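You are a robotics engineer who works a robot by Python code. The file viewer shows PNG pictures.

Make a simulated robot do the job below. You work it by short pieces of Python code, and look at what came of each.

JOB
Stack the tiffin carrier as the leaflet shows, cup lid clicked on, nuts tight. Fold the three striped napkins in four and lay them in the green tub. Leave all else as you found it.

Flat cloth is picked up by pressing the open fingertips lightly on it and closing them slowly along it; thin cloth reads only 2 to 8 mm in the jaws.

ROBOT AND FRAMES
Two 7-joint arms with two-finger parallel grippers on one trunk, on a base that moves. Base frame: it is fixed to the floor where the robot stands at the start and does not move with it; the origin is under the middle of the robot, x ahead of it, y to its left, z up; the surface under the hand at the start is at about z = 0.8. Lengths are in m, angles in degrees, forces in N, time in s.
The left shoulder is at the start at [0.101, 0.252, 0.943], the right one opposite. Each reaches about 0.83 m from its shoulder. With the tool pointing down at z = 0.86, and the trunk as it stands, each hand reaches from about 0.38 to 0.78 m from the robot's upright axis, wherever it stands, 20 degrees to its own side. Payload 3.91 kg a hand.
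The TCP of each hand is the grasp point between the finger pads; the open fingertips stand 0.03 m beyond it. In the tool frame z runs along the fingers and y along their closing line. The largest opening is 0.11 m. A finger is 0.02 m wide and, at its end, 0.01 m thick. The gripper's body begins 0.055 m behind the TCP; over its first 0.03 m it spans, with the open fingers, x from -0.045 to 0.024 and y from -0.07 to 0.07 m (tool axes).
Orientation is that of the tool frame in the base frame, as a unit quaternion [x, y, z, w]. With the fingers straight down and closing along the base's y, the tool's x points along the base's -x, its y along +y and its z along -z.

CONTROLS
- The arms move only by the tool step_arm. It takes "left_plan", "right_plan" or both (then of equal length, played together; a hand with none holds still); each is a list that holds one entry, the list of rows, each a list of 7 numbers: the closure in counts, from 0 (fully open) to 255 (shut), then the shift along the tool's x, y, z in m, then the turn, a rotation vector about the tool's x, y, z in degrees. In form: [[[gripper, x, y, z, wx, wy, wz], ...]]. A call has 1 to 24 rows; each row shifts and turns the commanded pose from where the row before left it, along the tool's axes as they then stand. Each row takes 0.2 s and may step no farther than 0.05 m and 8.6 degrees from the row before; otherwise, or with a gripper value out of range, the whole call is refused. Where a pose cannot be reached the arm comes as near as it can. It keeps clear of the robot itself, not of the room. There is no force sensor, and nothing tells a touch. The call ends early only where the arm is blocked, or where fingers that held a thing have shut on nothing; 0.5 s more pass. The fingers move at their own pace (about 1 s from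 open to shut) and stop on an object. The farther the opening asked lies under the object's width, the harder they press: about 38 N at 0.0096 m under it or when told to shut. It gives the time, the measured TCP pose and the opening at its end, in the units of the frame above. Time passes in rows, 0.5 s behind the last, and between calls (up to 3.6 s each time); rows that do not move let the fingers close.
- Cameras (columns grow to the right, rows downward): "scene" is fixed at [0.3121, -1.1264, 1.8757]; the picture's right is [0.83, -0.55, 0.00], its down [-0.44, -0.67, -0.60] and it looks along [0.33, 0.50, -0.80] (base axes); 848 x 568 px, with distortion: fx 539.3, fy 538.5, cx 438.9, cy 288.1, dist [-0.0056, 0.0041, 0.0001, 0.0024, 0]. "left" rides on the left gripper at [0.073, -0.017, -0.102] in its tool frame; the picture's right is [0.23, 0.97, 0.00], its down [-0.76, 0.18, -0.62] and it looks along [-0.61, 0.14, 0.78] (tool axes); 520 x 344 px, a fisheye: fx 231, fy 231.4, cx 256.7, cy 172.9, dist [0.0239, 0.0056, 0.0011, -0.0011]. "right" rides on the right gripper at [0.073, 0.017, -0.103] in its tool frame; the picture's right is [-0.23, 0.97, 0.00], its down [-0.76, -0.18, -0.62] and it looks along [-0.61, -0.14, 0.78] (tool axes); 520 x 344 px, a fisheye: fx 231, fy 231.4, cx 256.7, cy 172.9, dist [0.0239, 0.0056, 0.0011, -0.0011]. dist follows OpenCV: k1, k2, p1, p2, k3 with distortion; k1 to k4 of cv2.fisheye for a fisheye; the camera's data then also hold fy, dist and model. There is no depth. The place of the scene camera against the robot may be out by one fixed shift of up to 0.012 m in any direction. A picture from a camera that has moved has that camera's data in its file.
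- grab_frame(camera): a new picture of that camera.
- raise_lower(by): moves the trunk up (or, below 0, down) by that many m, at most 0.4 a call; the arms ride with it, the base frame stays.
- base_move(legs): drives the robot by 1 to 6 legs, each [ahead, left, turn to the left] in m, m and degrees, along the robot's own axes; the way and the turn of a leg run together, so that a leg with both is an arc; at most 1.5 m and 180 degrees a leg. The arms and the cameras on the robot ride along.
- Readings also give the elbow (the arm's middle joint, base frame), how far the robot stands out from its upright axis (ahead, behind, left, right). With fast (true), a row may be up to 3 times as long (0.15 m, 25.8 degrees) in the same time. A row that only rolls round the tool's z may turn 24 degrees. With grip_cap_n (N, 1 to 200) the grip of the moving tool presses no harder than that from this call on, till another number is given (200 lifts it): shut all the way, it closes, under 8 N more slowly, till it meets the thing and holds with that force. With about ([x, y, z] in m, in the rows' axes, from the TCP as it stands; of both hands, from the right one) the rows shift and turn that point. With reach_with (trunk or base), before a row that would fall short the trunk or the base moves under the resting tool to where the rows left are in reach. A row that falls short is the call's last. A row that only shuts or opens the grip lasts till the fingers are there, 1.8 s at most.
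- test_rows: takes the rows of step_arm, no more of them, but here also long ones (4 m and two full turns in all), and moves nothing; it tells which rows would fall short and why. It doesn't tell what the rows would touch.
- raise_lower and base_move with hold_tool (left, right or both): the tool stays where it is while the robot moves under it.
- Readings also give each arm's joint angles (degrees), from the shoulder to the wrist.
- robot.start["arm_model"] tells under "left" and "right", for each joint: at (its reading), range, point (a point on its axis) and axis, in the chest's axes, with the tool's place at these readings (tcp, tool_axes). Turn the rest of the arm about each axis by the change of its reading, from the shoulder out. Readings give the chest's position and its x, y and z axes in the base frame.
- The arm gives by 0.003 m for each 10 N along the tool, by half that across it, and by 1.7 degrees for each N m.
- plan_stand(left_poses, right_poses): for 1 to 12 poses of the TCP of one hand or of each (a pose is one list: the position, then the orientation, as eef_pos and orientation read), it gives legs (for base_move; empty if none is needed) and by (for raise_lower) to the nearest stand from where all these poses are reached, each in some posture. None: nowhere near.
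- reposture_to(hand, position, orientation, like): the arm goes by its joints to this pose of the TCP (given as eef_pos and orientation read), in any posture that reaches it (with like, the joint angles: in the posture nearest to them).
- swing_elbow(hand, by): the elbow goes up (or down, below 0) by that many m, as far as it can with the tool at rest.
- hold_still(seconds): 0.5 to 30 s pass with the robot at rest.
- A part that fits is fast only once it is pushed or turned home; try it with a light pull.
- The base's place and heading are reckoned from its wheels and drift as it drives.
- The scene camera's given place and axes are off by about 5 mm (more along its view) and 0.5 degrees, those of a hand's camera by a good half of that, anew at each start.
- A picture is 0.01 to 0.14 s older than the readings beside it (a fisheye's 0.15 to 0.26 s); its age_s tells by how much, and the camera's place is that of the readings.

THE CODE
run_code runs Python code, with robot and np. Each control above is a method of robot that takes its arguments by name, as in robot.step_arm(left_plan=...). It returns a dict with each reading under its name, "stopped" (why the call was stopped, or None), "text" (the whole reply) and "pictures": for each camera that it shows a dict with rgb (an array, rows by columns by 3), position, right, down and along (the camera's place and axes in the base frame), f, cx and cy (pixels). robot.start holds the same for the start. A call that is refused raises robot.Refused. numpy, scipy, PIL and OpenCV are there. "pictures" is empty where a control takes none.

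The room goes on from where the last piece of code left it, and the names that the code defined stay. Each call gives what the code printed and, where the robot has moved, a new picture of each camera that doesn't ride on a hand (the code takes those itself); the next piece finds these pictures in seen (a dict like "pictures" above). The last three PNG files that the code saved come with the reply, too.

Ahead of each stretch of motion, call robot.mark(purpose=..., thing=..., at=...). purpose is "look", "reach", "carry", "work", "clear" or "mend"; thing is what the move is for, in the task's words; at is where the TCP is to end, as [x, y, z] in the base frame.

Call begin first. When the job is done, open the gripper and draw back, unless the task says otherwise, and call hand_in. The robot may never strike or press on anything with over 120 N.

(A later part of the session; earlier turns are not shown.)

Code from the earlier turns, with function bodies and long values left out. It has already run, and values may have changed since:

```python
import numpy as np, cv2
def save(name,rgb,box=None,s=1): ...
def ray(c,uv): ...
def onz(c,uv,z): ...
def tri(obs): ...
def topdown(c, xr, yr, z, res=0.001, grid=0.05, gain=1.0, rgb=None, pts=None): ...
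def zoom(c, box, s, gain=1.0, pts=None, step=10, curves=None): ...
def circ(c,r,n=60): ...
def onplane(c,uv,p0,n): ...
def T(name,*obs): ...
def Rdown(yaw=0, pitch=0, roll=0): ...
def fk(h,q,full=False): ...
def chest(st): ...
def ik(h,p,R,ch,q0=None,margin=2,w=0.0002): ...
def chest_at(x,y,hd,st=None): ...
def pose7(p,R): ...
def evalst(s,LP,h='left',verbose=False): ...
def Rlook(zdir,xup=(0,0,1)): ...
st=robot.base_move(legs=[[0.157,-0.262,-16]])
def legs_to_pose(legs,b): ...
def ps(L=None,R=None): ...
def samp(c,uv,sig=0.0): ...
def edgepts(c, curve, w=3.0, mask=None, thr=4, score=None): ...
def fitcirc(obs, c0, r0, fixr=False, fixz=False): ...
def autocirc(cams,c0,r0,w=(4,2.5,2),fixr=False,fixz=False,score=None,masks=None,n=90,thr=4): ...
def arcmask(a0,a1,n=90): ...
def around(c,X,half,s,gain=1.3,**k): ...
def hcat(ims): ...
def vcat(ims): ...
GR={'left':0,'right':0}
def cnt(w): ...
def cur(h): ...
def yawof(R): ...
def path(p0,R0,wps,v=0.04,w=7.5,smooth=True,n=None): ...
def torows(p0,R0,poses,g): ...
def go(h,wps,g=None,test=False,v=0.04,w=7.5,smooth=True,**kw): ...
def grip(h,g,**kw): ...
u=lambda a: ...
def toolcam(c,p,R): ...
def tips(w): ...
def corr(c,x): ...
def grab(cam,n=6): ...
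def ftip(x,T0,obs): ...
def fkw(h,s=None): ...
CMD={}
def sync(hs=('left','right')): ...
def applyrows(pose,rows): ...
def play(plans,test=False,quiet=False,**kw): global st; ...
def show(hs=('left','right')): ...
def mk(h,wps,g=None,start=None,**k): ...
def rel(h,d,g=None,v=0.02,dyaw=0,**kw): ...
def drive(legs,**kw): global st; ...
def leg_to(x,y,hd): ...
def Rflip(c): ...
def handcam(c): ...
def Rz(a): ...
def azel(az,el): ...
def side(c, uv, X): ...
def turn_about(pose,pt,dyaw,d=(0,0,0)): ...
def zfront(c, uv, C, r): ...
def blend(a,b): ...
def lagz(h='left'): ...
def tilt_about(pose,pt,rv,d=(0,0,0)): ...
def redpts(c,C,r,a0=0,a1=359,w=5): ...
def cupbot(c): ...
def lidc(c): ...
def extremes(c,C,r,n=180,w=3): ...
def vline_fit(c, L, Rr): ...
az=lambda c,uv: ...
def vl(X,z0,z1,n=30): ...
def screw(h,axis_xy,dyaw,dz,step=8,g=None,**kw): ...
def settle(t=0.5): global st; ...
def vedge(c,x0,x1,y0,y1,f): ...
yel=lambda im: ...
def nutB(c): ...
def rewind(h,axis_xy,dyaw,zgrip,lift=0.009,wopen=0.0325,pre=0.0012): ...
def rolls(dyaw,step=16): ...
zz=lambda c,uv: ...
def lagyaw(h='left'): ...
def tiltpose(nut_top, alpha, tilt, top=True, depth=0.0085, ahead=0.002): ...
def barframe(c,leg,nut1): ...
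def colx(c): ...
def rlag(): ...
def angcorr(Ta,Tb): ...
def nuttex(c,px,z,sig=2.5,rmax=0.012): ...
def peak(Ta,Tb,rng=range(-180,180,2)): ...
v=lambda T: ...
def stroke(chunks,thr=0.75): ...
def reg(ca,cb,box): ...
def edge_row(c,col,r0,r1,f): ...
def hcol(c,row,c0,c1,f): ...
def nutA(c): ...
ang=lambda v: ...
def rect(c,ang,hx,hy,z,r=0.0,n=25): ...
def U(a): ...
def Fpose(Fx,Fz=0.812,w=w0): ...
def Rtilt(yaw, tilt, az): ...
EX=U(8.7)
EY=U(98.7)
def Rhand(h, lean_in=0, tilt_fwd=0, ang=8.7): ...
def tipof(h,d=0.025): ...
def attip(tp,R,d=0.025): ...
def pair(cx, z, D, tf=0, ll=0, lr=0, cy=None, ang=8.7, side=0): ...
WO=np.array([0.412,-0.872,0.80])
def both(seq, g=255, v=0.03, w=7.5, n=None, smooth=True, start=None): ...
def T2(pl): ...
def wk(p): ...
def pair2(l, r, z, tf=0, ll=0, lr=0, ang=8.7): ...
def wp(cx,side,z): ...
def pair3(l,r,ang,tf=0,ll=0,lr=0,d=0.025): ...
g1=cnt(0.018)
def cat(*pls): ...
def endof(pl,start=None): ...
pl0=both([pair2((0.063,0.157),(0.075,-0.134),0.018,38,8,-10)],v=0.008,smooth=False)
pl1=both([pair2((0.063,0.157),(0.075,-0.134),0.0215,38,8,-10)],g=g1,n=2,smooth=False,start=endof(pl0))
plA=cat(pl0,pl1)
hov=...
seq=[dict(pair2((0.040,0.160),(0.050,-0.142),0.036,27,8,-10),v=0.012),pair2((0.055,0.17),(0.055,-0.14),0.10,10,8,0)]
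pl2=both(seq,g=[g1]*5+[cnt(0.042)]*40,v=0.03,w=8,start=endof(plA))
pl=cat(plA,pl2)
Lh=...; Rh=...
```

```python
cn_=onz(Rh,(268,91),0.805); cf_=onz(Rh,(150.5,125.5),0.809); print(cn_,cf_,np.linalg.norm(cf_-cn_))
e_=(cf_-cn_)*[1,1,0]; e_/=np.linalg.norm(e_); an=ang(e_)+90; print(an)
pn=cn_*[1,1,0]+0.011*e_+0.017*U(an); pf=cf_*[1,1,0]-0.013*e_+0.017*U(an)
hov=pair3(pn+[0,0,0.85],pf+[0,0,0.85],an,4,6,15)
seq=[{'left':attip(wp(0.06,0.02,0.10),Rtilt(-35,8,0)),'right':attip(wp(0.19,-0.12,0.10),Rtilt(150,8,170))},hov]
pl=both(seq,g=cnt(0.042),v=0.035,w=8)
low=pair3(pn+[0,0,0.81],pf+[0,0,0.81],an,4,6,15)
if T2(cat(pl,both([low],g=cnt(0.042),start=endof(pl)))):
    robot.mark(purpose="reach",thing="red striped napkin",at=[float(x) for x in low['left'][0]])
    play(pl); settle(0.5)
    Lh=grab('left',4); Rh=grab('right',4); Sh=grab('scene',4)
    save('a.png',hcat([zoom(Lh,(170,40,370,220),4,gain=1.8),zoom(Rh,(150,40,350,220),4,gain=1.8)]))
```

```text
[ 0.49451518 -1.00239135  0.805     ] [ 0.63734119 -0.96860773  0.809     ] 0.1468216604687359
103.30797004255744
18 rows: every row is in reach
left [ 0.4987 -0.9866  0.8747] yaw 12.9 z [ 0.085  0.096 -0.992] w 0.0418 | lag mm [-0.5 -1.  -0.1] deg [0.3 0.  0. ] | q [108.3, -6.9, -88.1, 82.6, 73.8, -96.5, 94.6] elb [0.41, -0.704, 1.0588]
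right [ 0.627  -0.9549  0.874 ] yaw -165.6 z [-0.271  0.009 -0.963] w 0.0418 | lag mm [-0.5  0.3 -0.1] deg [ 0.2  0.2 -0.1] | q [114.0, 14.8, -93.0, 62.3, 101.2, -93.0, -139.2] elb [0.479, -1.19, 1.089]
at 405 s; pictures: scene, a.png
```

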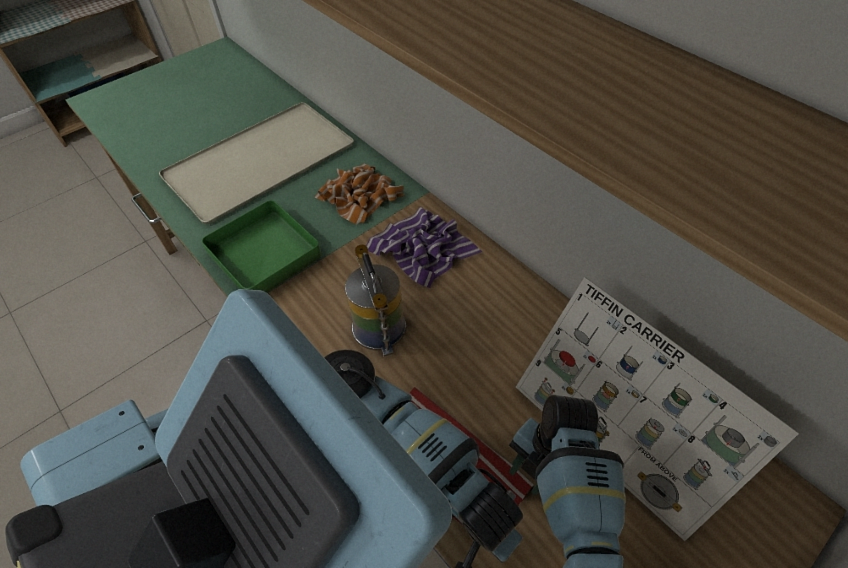

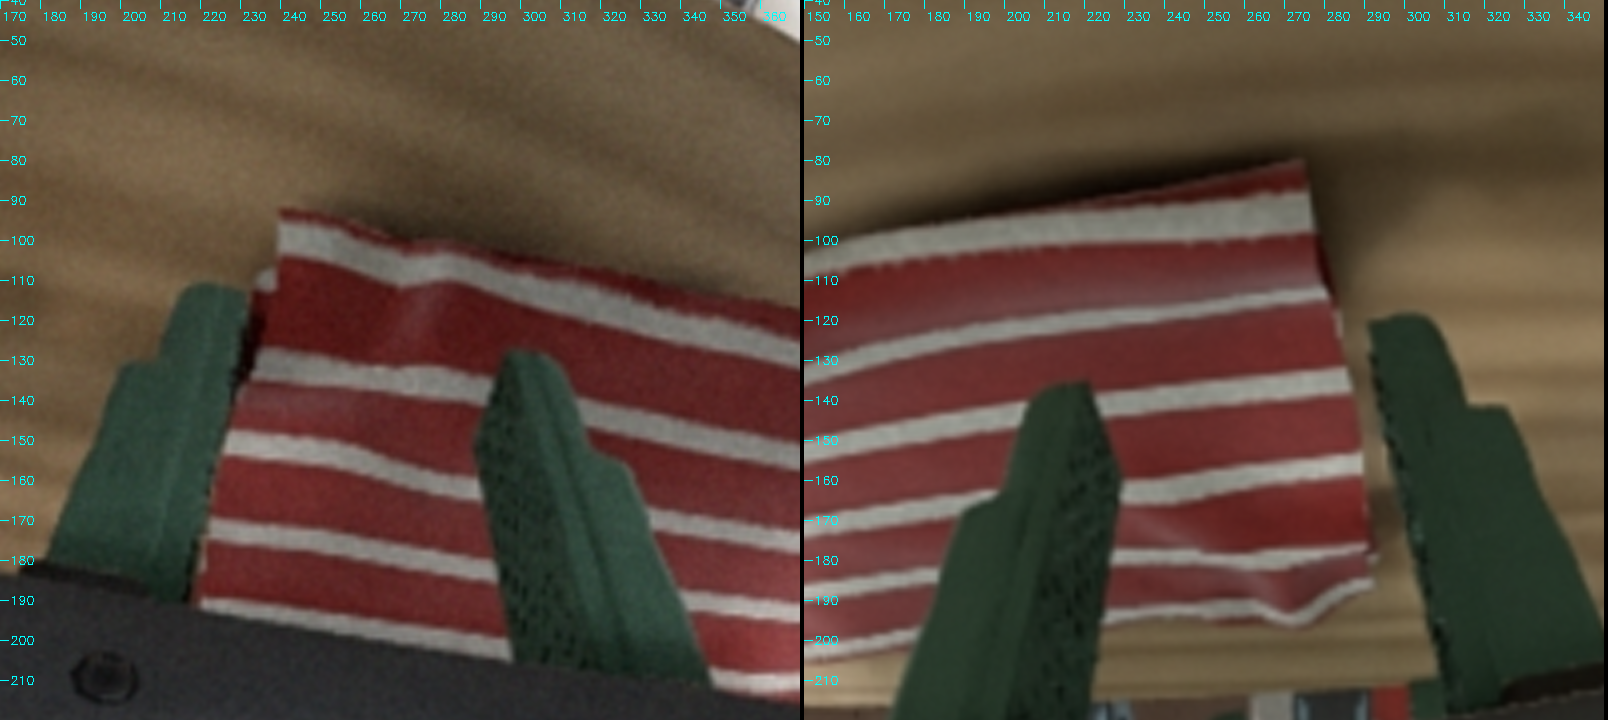

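```python
T('corner',(Lh,(240,92)),(Rh,(292,187.5)))
T('s2',(Lh,(234,131)),(Rh,(291,177)))
T('s3',(Lh,(226,151)),(Rh,(289.5,155.5)))
T('s4',(Lh,(221.5,173)),(Rh,(286,135)))
T('s5',(Lh,(220,191)),(Rh,(280.5,113)))
def fingers(h,w=None,pose=None):
    p,R=pose or cur(h); w=st[h+'_gripper_width'] if w is None else w
    return {s:np.array([p+R.apply([x,s*(w/2+t),0.031]) for x,t in[(-.01,0),(.01,0),(.01,.0095),(-.01,.0095),(-.01,0)]]) for s in(1,-1)}
def outline(P,n=6): return np.concatenate([np.linspace(a,b,n,endpoint=False) for a,b in zip(P[:-1],P[1:])])
cv=lambda h,pose,w:[outline(f*[1,1,0]+[0,0,0.804]) for f in fingers(h,w,pose).values()]
save('a.png',hcat([zoom(Lh,(200,70,320,170),6.5,gain=1.8,curves=cv('left',low['left'],0.042)),zoom(Rh,(200,55,320,155),6.5,gain=1.8,curves=cv('right',low['right'],0.042))]))
```

```text
corner [ 0.4996 -0.9978  0.8009] [array([2.4, 0.5]), array([ 1.6, -0.3])]
s2 [ 0.5316 -0.9905  0.8087] [array([0.7, 0.1]), array([ 0.6, -0.1])]
s3 [ 0.5592 -0.9866  0.8031] [array([1.4, 0.2]), array([ 1.3, -0.2])]
s4 [ 0.5873 -0.9804  0.8042] [array([1.5, 0.3]), array([ 1.8, -0.3])]
s5 [ 0.6126 -0.9731  0.8061] [array([1.1, 0.2]), array([ 1.6, -0.3])]
at 405 s; pictures: a.png
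```

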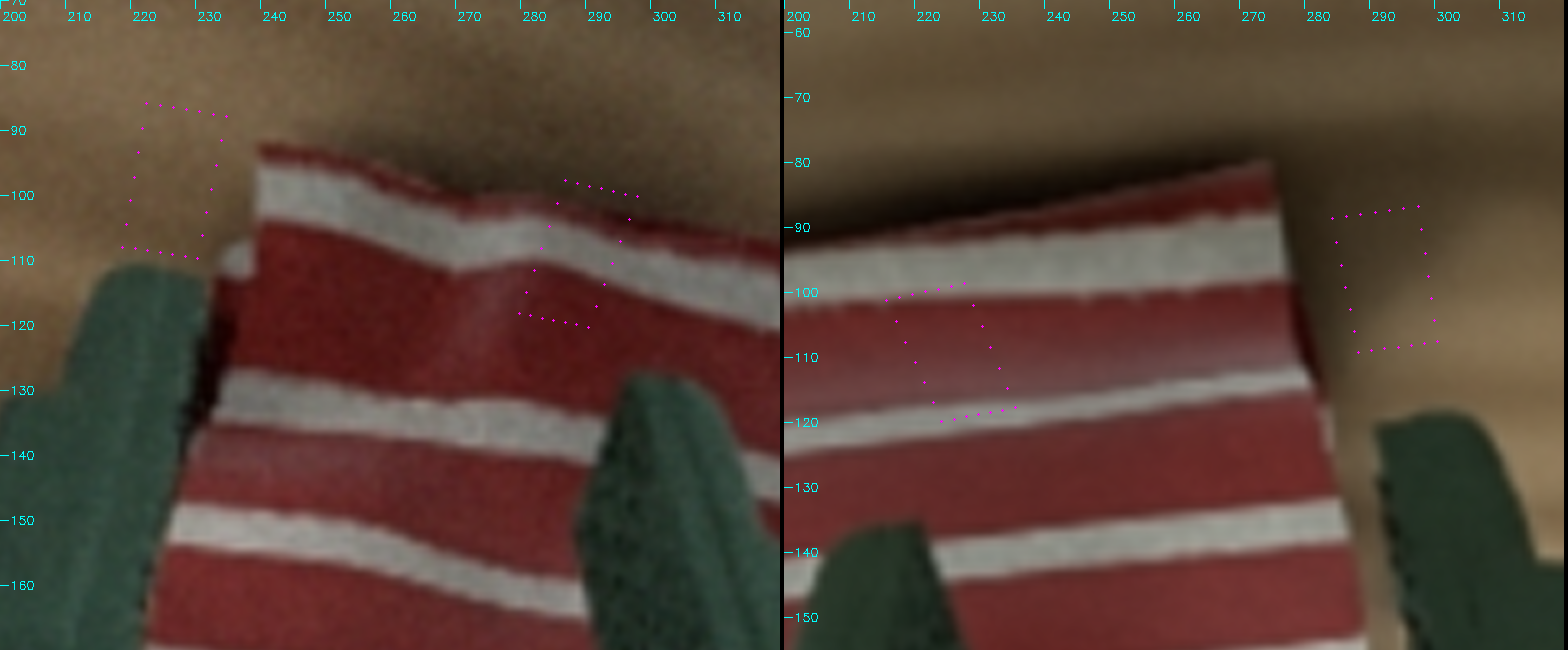

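```python
pn2=pn+0.008*e_-0.002*U(an); pf2=pf+0.005*e_+0.001*U(an)
def lags(): return {h:((cur(h)[0]-CMD[h][0])*1000).round(1) for h in('left','right')}
zl_,zr_=0.811,0.812
pl=both([dict(pair3(pn2+[0,0,0.825],pf2+[0,0,0.825],an,4,6,15),v=0.015),dict(pair3(pn2+[0,0,zl_],pf2+[0,0,zr_],an,4,6,15),v=0.006)],g=cnt(0.042))
play(pl); print(tipof('left'),tipof('right'))
Lh=grab('left',3); Rh=grab('right',3)
save('a.png',hcat([zoom(Lh,(190,80,340,190),5,gain=1.8),zoom(Rh,(180,80,330,190),5,gain=1.8)]))
```

```text
left [ 0.5068 -0.9861  0.8371] yaw 12.8 z [ 0.088  0.092 -0.992] w 0.0414 | lag mm [-0.6 -0.4  1.3] deg [ 0.1 -0.1 -0.1] | q [104.9, -7.3, -90.5, 79.2, 70.6, -93.1, 92.4] elb [0.406, -0.7071, 1.039]
right [ 0.6316 -0.9532  0.8361] yaw -165.7 z [-0.27   0.009 -0.963] w 0.0418 | lag mm [-0.5 -0.1  0. ] deg [ 0.2  0.2 -0.2] | q [110.3, 12.9, -93.5, 58.0, 98.8, -90.5, -141.7] elb [0.477, -1.1789, 1.0672]
[ 0.50899674 -0.98379166  0.81230391] [ 0.62483982 -0.9529635   0.81203251]
at 407 s; pictures: scene, a.png
```

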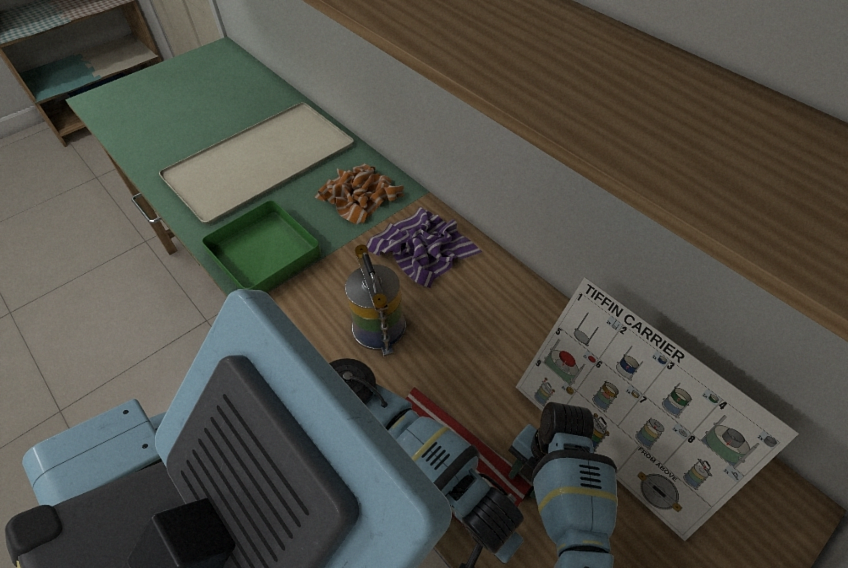

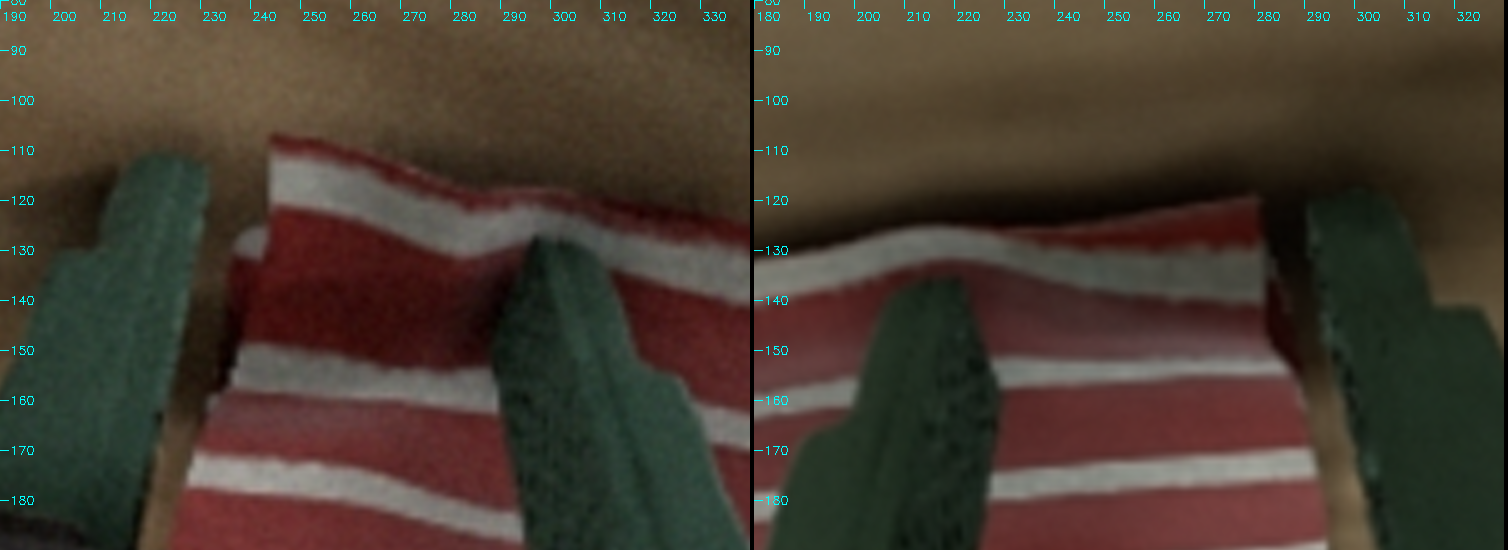

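```python
def press(target=1.6,hs=('left','right'),step=0.002,maxit=5):
    for it in range(maxit):
        need={h:lagz(h)*1000<0.9 for h in hs}
        if not any(need.values()): break
        pl={}
        for h in hs:
            p,R=CMD[h]; dz=step if need[h] else 0
            pl[h]=torows(p,R,[(p-[0,0,dz],R)],GR[h])
        play(pl,quiet=True); print('press',lags())
robot.mark(purpose="work",thing="red striped napkin",at=[float(x) for x in CMD['left'][0]])
press(step=0.0022)
def closerows(w0,steps=(0.0055,),last=0.013):
    ws=np.arange(w0-steps[0],last-1e-6,-steps[0]); return [[cnt(w),0,0,0,0,0,0] for w in ws]+[[255,0,0,0,0,0,0]]
play({h:closerows(0.042) for h in('left','right')})
Lh=grab('left',3); Rh=grab('right',3)
save('a.png',hcat([zoom(Lh,(190,80,340,190),5,gain=1.8),zoom(Rh,(180,80,330,190),5,gain=1.8)]))
```

```text
press {'left': array([-0.5, -0.4,  1.3]), 'right': array([-0.5, -0.2, -0.2])}
press {'left': array([-0.6, -0.4,  1.3]), 'right': array([-0.6, -0. ,  1.1])}
left [ 0.5066 -0.9862  0.8373] yaw 12.8 z [ 0.09   0.089 -0.992] w 0.0068 | lag mm [-0.8 -0.5  1.5] deg [-0.2 -0.3 -0.1] | q [104.9, -7.2, -90.4, 79.5, 70.4, -93.0, 92.5] elb [0.406, -0.7061, 1.0391]
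right [ 0.6315 -0.9531  0.8327] yaw -165.8 z [-0.268  0.004 -0.963] w 0.0019 | lag mm [-0.6 -0.   1. ] deg [-0.2  0.  -0.1] | q [110.0, 12.7, -93.5, 57.9, 98.3, -90.3, -141.6] elb [0.4759, -1.1781, 1.0651]
at 424 s; pictures: scene, a.png
```

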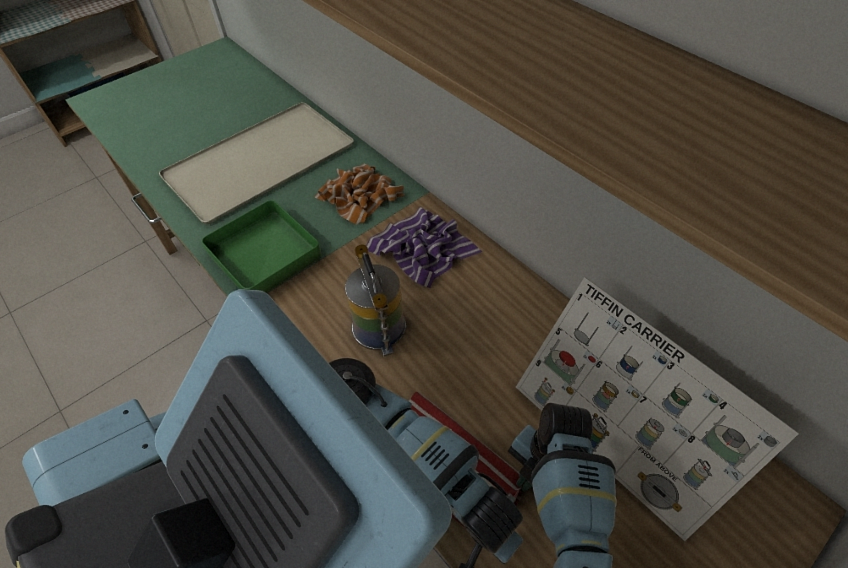

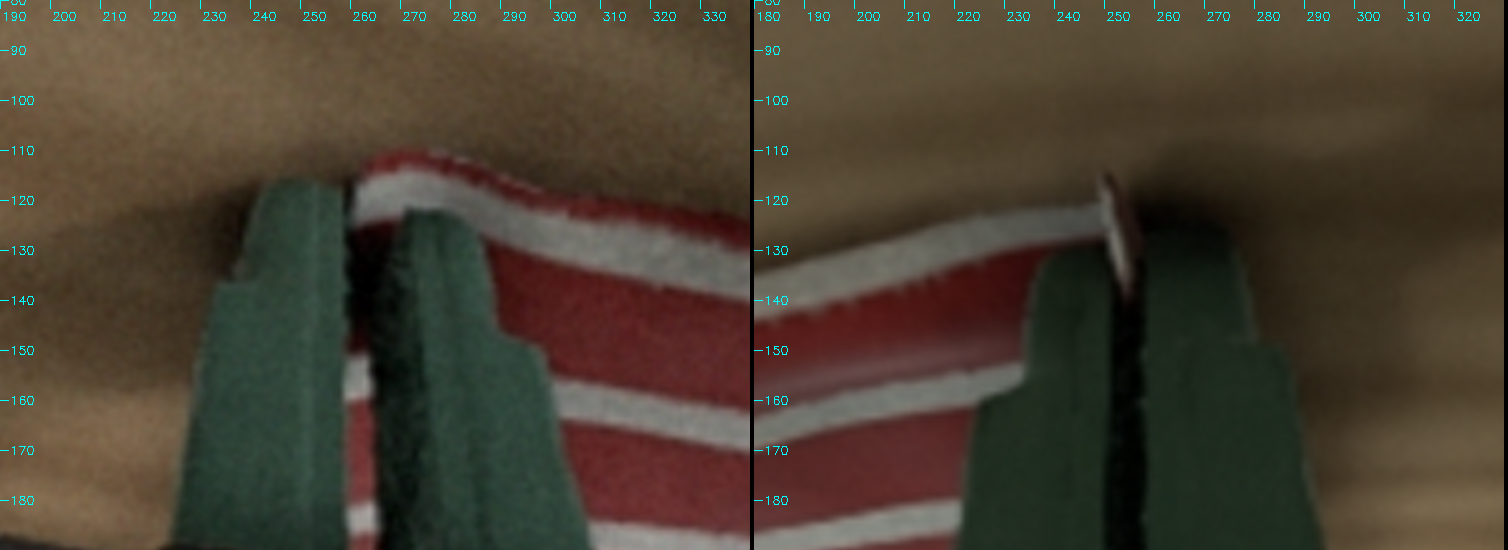

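```python
pl=both([pair3(pn2+[0,0,0.837],pf2+[0,0,0.835],an,4,6,15)],g=255,v=0.01)
play(pl); settle(0.5); show()
Lh=grab('left',3); Rh=grab('right',3); Sh=grab('scene',4)
save('a.png',hcat([zoom(Lh,(190,70,360,200),4.5,gain=2),zoom(Rh,(160,70,330,200),4.5,gain=2)]))
```

```text
left [ 0.5074 -0.9859  0.8626] yaw 12.7 z [ 0.09   0.089 -0.992] w 0.0019 | lag mm [-0.  -0.2  0.8] deg [-0.2 -0.2 -0.2] | q [106.9, -7.0, -88.2, 80.7, 72.0, -95.4, 92.7] elb [0.4089, -0.705, 1.0501]
right [ 0.6317 -0.9537  0.859 ] yaw -165.8 z [-0.268  0.004 -0.963] w 0.0019 | lag mm [-0.4 -0.6 -0.1] deg [-0.2  0.  -0.1] | q [113.1, 13.5, -94.1, 59.8, 100.7, -91.8, -140.5] elb [0.4792, -1.1832, 1.082]
left [ 0.5074 -0.9859  0.8621] yaw 12.7 z [ 0.09   0.089 -0.992] w 0.0019 | lag mm [-0.  -0.2  0.3] deg [-0.2 -0.2 -0.2] | q [106.8, -7.0, -88.2, 80.7, 72.0, -95.4, 92.7] elb [0.4089, -0.705, 1.0501]
right [ 0.6317 -0.9535  0.8588] yaw -165.8 z [-0.268  0.004 -0.963] w 0.0019 | lag mm [-0.4 -0.4 -0.3] deg [-0.2  0.  -0.1] | q [113.1, 13.5, -94.1, 59.8, 100.7, -91.8, -140.5] elb [0.4791, -1.1821, 1.0822]
at 426 s; pictures: scene, a.png
```

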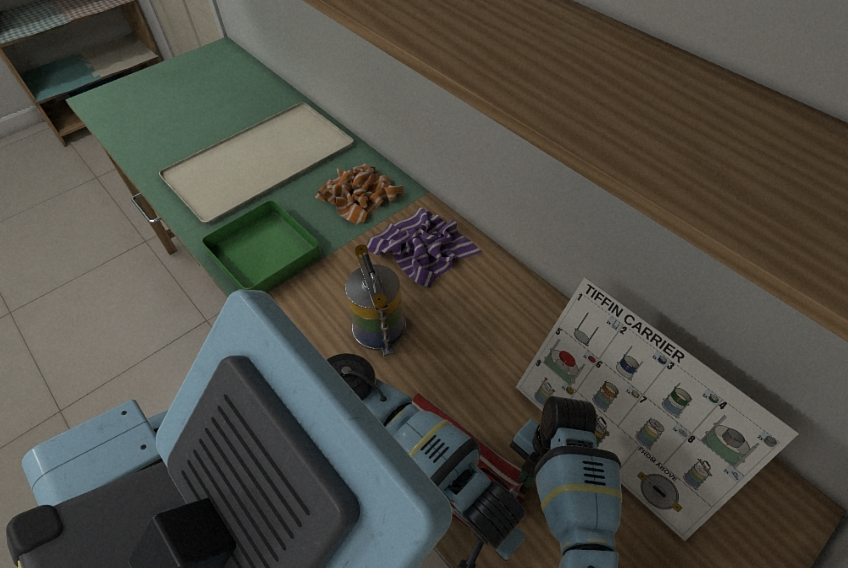

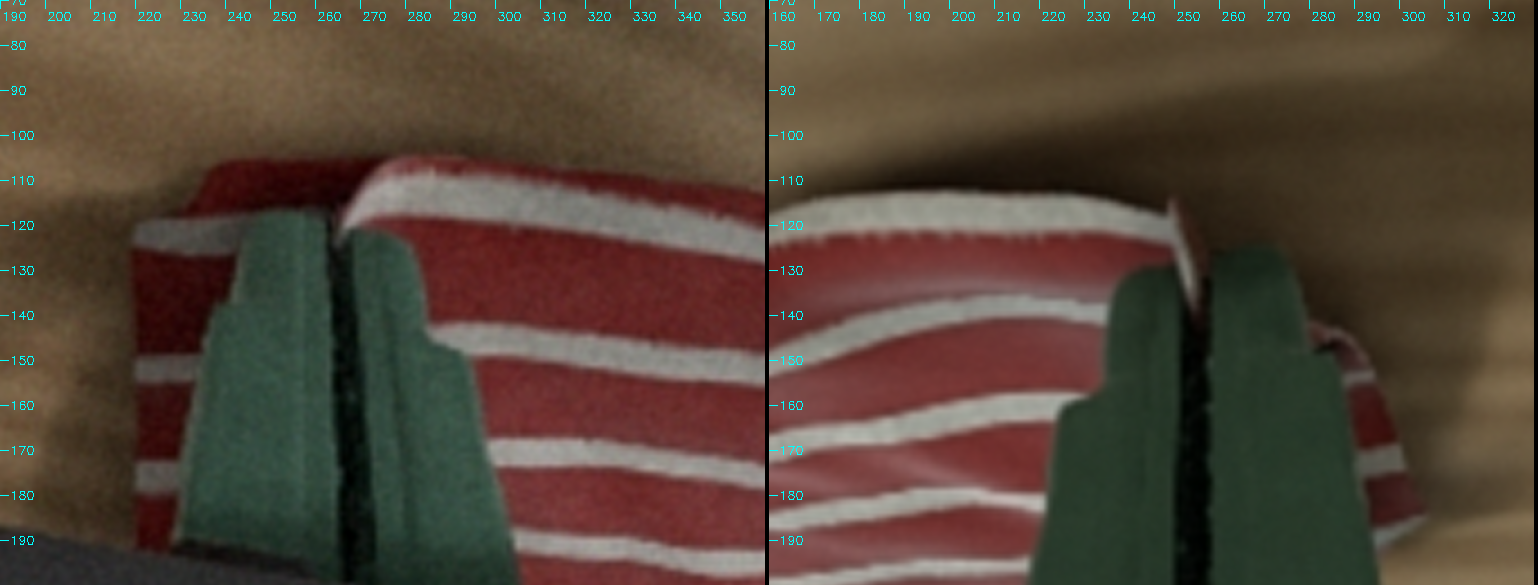

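```python
def loc(p,o=None): d=np.array(p)-(pn2 if o is None else o); return np.array([d@e_,d@U(an),p[2]]).round(4)
for uv in [(237,105.5),(219.5,119),(220,152),(220.5,176),(300,106)]: print('L',uv,loc(onz(Lh,uv,0.801)))
for uv in [(306,185),(301,171),(294,153)]: print('R',uv,loc(onz(Rh,uv,0.801)))
print(loc(tipof('left')),loc(tipof('right')))
save('a.png',hcat([zoom(Lh,(150,60,520,260),2.2,gain=2),zoom(Rh,(0,60,370,260),2.2,gain=2)]))
save('b.png',zoom(Sh,(380,370,560,540),5,gain=2))
```

```text
L (237, 105.5) [ 0.001  -0.0169  0.801 ]
L (219.5, 119) [ 0.0154 -0.0283  0.801 ]
L (220, 152) [ 0.0492 -0.0237  0.801 ]
L (220.5, 176) [ 0.0795 -0.0197  0.801 ]
L (300, 106) [-0.0089  0.0303  0.801 ]
R (306, 185) [ 0.0178 -0.0253  0.801 ]
R (301, 171) [ 0.0433 -0.0217  0.801 ]
R (294, 153) [ 0.0705 -0.0176  0.801 ]
[ 0.000e+00 -3.000e-04  8.373e-01] [0.1193 0.0026 0.8347]
at 426 s; pictures: a.png, b.png
```

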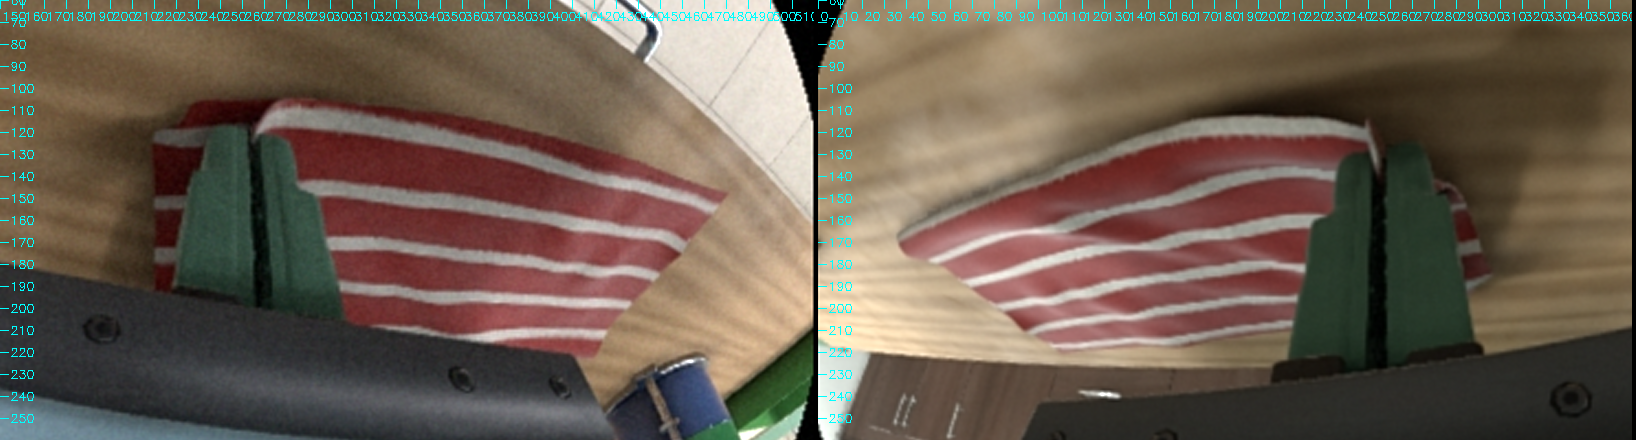

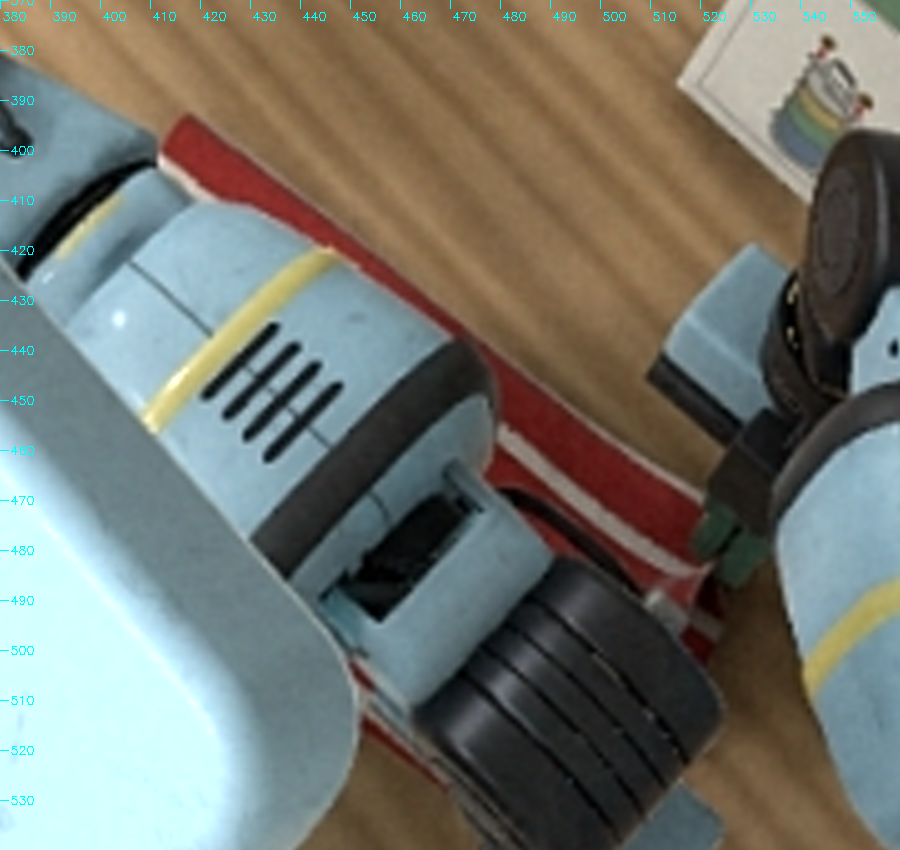

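```python
def lp(e,d,z): return pn2+e*e_+d*U(an)+[0,0,z]
robot.mark(purpose="mend",thing="red striped napkin",at=[float(x) for x in lp(0.01,-0.009,0.835)])
rpos=lp(0.119,0.0,0.815)
plA=both([pair3(lp(0.002,-0.026,0.8165),rpos,an,3,5,17)],g=255,v=0.01)
plB=both([pair3(lp(0.002,-0.026,0.819),rpos,an,3,5,17)],g={'left':cnt(0.042),'right':255},n=2,smooth=False,start=endof(plA))
plC=both([pair3(lp(0.010,-0.010,0.820),rpos,an,2,4,17)],g={'left':cnt(0.042),'right':255},v=0.008,start=endof(cat(plA,plB)))
pl=cat(plA,plB,plC)
if T2(pl):
    play(pl); settle(0.5)
    Lh=grab('left',3); Rh=grab('right',3)
    low=pair3(lp(0.010,-0.010,0.808),rpos,an,2,4,17)
    save('a.png',hcat([zoom(Lh,(190,80,340,190),5,gain=2,curves=[outline(f*[1,1,0]+[0,0,0.802]) for f in fingers('left',0.042,low['left']).values()]),zoom(Rh,(180,80,330,210),5,gain=2)]))
```

```text
12 rows: every row is in reach
left [ 0.5198 -0.9921  0.8452] yaw 13.3 z [ 0.062  0.052 -0.997] w 0.0418 | lag mm [-0.3 -0.   0.3] deg [ 0.1 -0.2  0.1] | q [105.3, -7.9, -88.6, 75.8, 72.3, -91.9, 89.5] elb [0.4059, -0.711, 1.0419]
right [ 0.6323 -0.9561  0.8386] yaw -166.2 z [-0.295 -0.035 -0.955] w 0.0019 | lag mm [-0.4 -0.9 -0.3] deg [-0.   0.1 -0.1] | q [111.2, 11.1, -95.0, 55.1, 99.8, -92.9, -142.4] elb [0.4768, -1.169, 1.0709]
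at 429 s; pictures: scene, a.png
```

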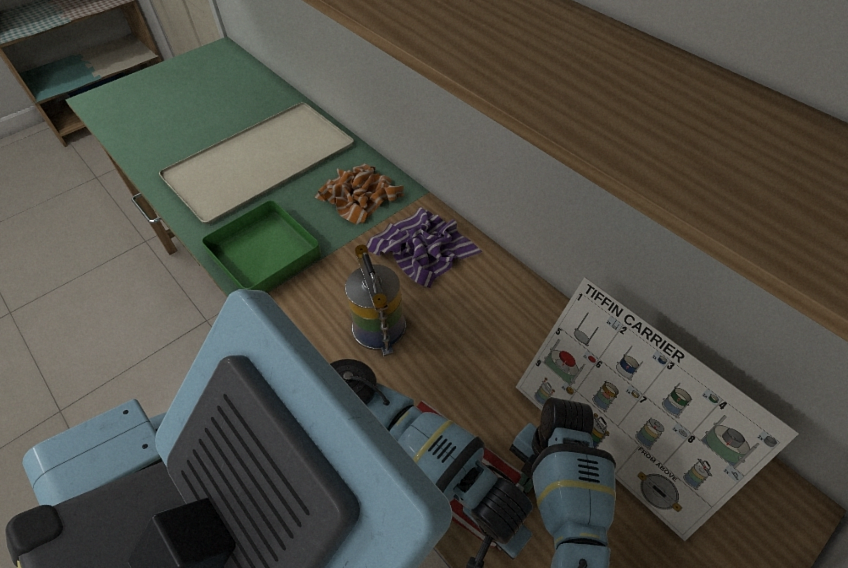

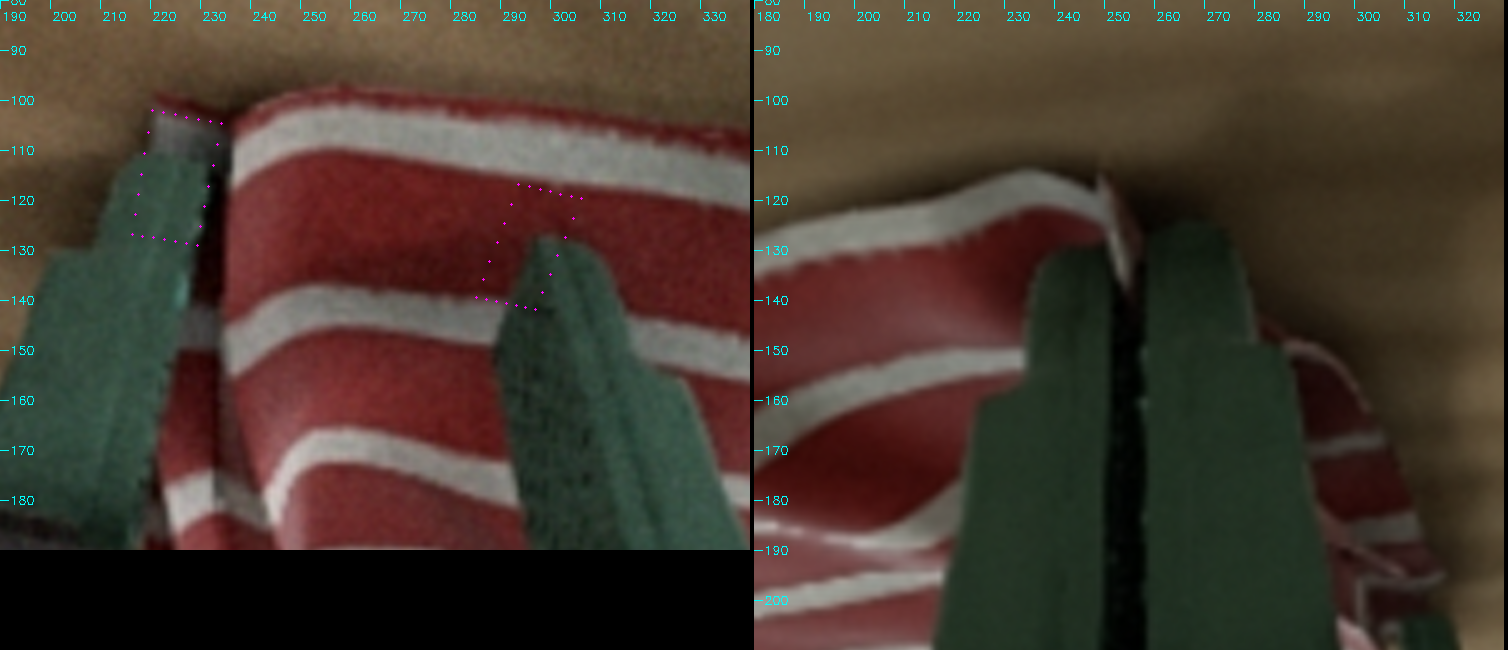

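```python
Lh=grab('left',8); Rh=grab('right',8)
save('a.png',zoom(Lh,(180,70,500,240),4.5,gain=2.2))
save('b.png',zoom(Rh,(0,70,370,250),4.2,gain=2.4))
for uv in [(221,98),(236,102),(255,97)]: print('L',uv,loc(onz(Lh,uv,0.802)),loc(onz(Lh,uv,0.812)))
for uv in [(318,195),(313,183),(306,167),(302,160)]: print('R',uv,loc(onz(Rh,uv,0.801)))
```

```text
L (221, 98) [-0.0026 -0.0402  0.802 ] [-0.0074 -0.0398  0.812 ]
L (236, 102) [-0.0017 -0.0299  0.802 ] [-0.0065 -0.0303  0.812 ]
L (255, 97) [-0.0079 -0.0184  0.802 ] [-0.0123 -0.0196  0.812 ]
R (318, 195) [ 0.0201 -0.0396  0.801 ]
R (313, 183) [ 0.0445 -0.0349  0.801 ]
R (306, 167) [ 0.071  -0.0296  0.801 ]
R (302, 160) [ 0.081 -0.027  0.801]
at 429 s; pictures: a.png, b.png
```

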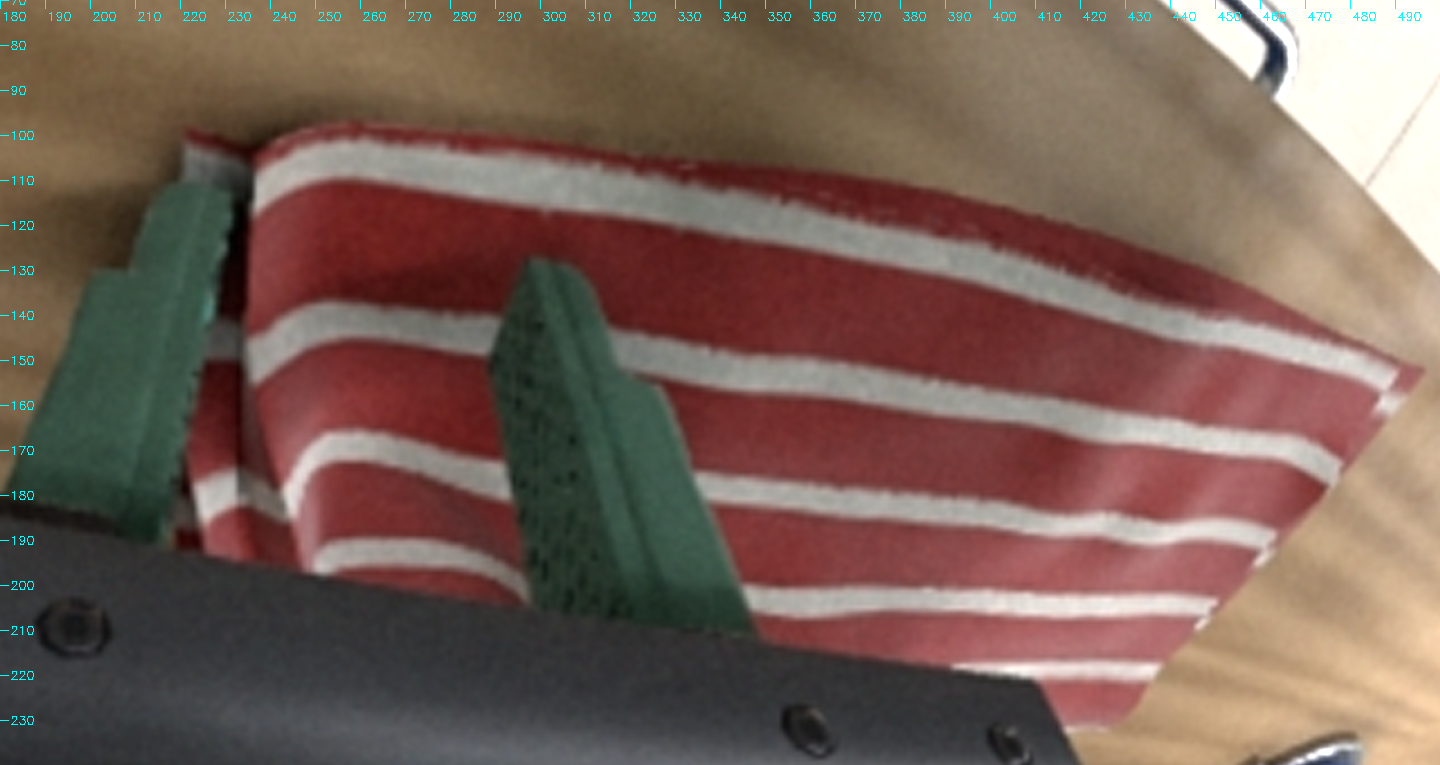

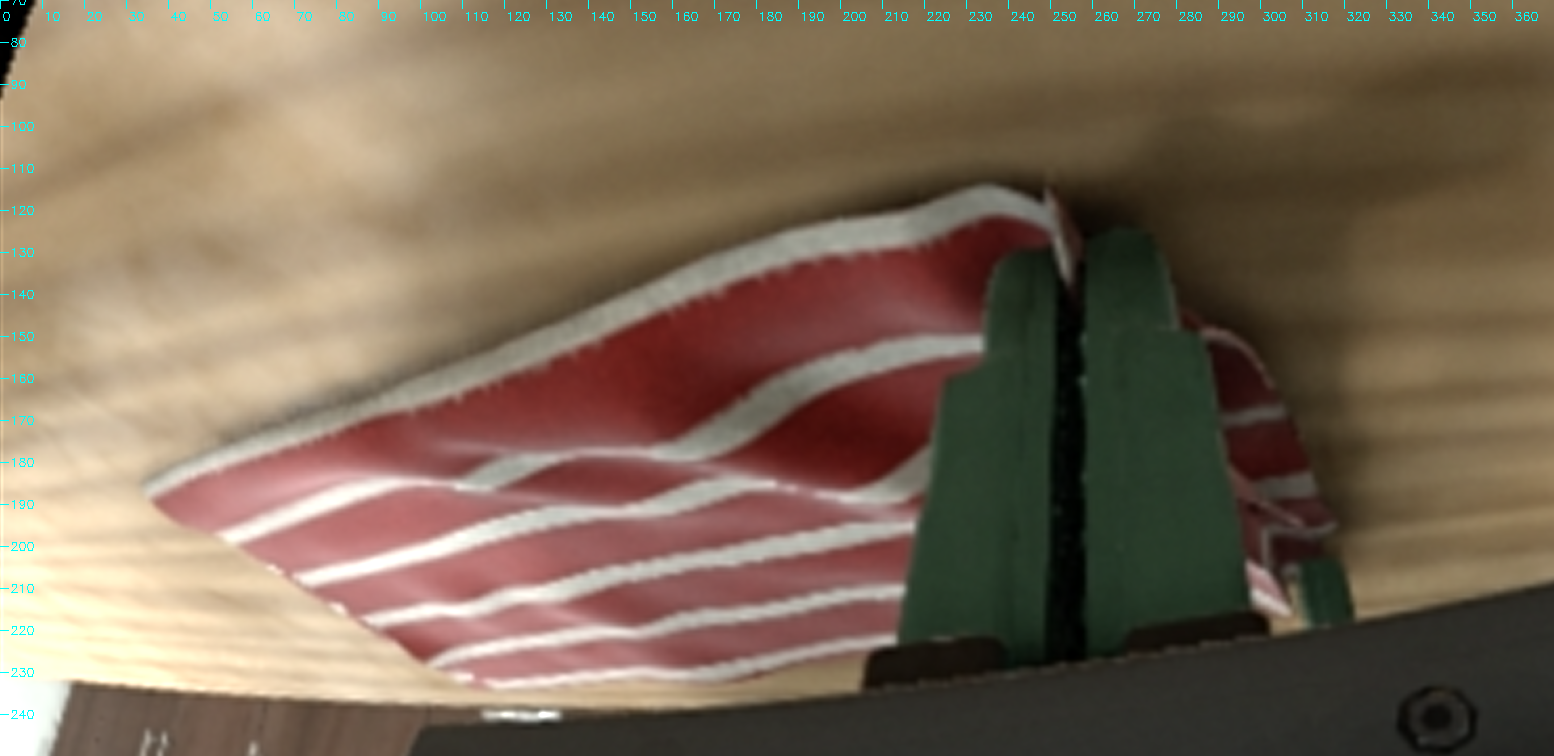

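```python
G={'left':cnt(0.042),'right':255}
pl=both([pair3(lp(0.012,-0.023,0.821),rpos,an,2,4,17),dict(pair3(lp(0.012,-0.023,0.806),rpos,an,2,4,17),v=0.005)],g=G,v=0.008)
play(pl); print(tipof('left'),lags())
for it in range(3):
    if lagz('left')>0.0022: break
    p,R=CMD['left']; play({'left':torows(p,R,[(p-[0,0,0.0018],R)],G['left'])},quiet=True); print(tipof('left'),lags())
Lh=grab('left',3); Rh=grab('right',3)
save('a.png',hcat([zoom(Lh,(190,80,340,190),5,gain=2),zoom(Rh,(260,140,350,230),6,gain=2.4)]))
```

```text
left [ 0.5248 -1.0047  0.8359] yaw 13.3 z [ 0.063  0.046 -0.997] w 0.0414 | lag mm [-0.2 -0.4  5. ] deg [-0.3 -0.2  0.1] | q [104.3, -10.5, -88.8, 71.3, 71.3, -90.7, 87.8] elb [0.4031, -0.726, 1.0368]
right [ 0.6325 -0.9559  0.8388] yaw -166.2 z [-0.295 -0.035 -0.955] w 0.0019 | lag mm [-0.2 -0.7 -0.1] deg [-0.   0.1 -0.1] | q [111.2, 11.0, -95.0, 54.8, 99.8, -93.0, -142.7] elb [0.477, -1.1678, 1.0709]
[ 0.52637772 -1.0035593   0.81097592] {'left': array([-0.2, -0.4,  5. ]), 'right': array([-0.2, -0.7, -0.1])}
at 431 s; pictures: scene, a.png
```

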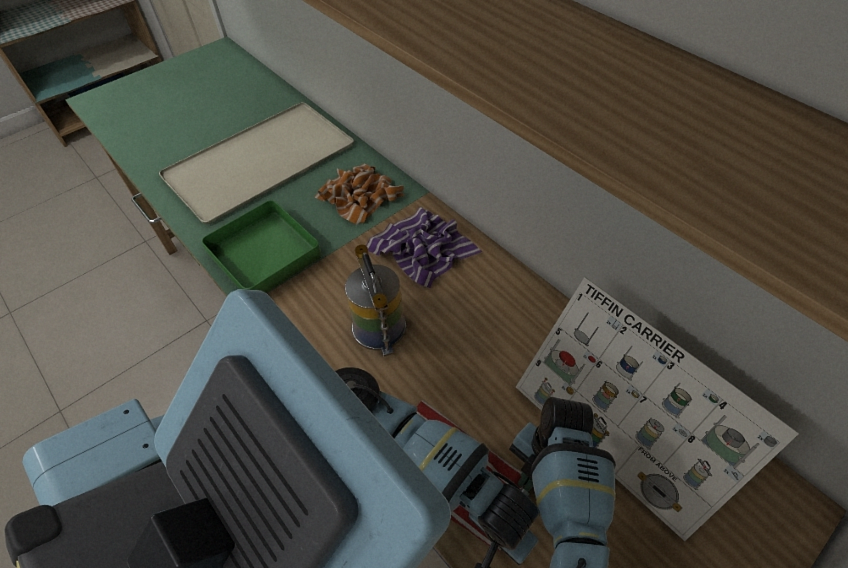

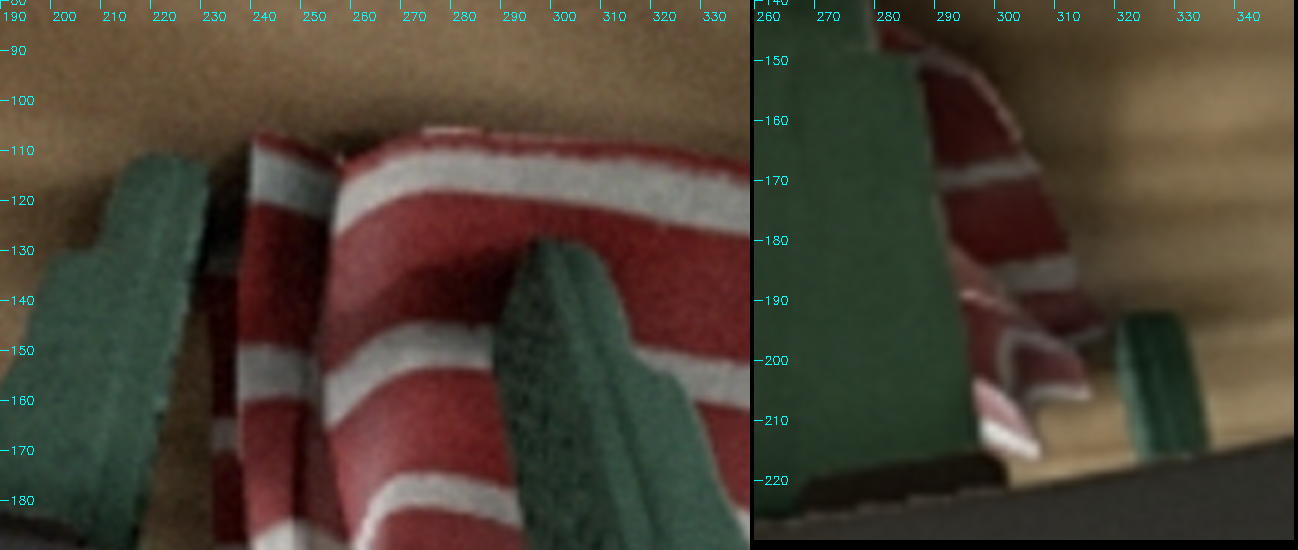

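```python
rows=[[cnt(0.042),0,0,-0.0012,0,0,0]]+[[cnt(w),0,0,(-1)**i*0.0001,0,0,0] for i,w in enumerate((0.0375,0.033,0.0285))]
play({'left':rows}); print(tipof('left'))
Lh=grab('left',3); Rh=grab('right',3)
save('a.png',hcat([zoom(Lh,(190,80,340,190),5,gain=2.5),zoom(Rh,(260,140,350,230),6,gain=2.8)]))
```

```text
left [ 0.5246 -1.0052  0.8359] yaw 13.3 z [ 0.063  0.046 -0.997] w 0.0281 | lag mm [-0.4 -0.9  3.9] deg [-0.3 -0.2  0.1] | q [104.2, -10.4, -88.7, 71.4, 71.3, -90.7, 87.9] elb [0.4031, -0.725, 1.0368]
[ 0.52617772 -1.0040593   0.81097592]
at 433 s; pictures: scene, a.png
```

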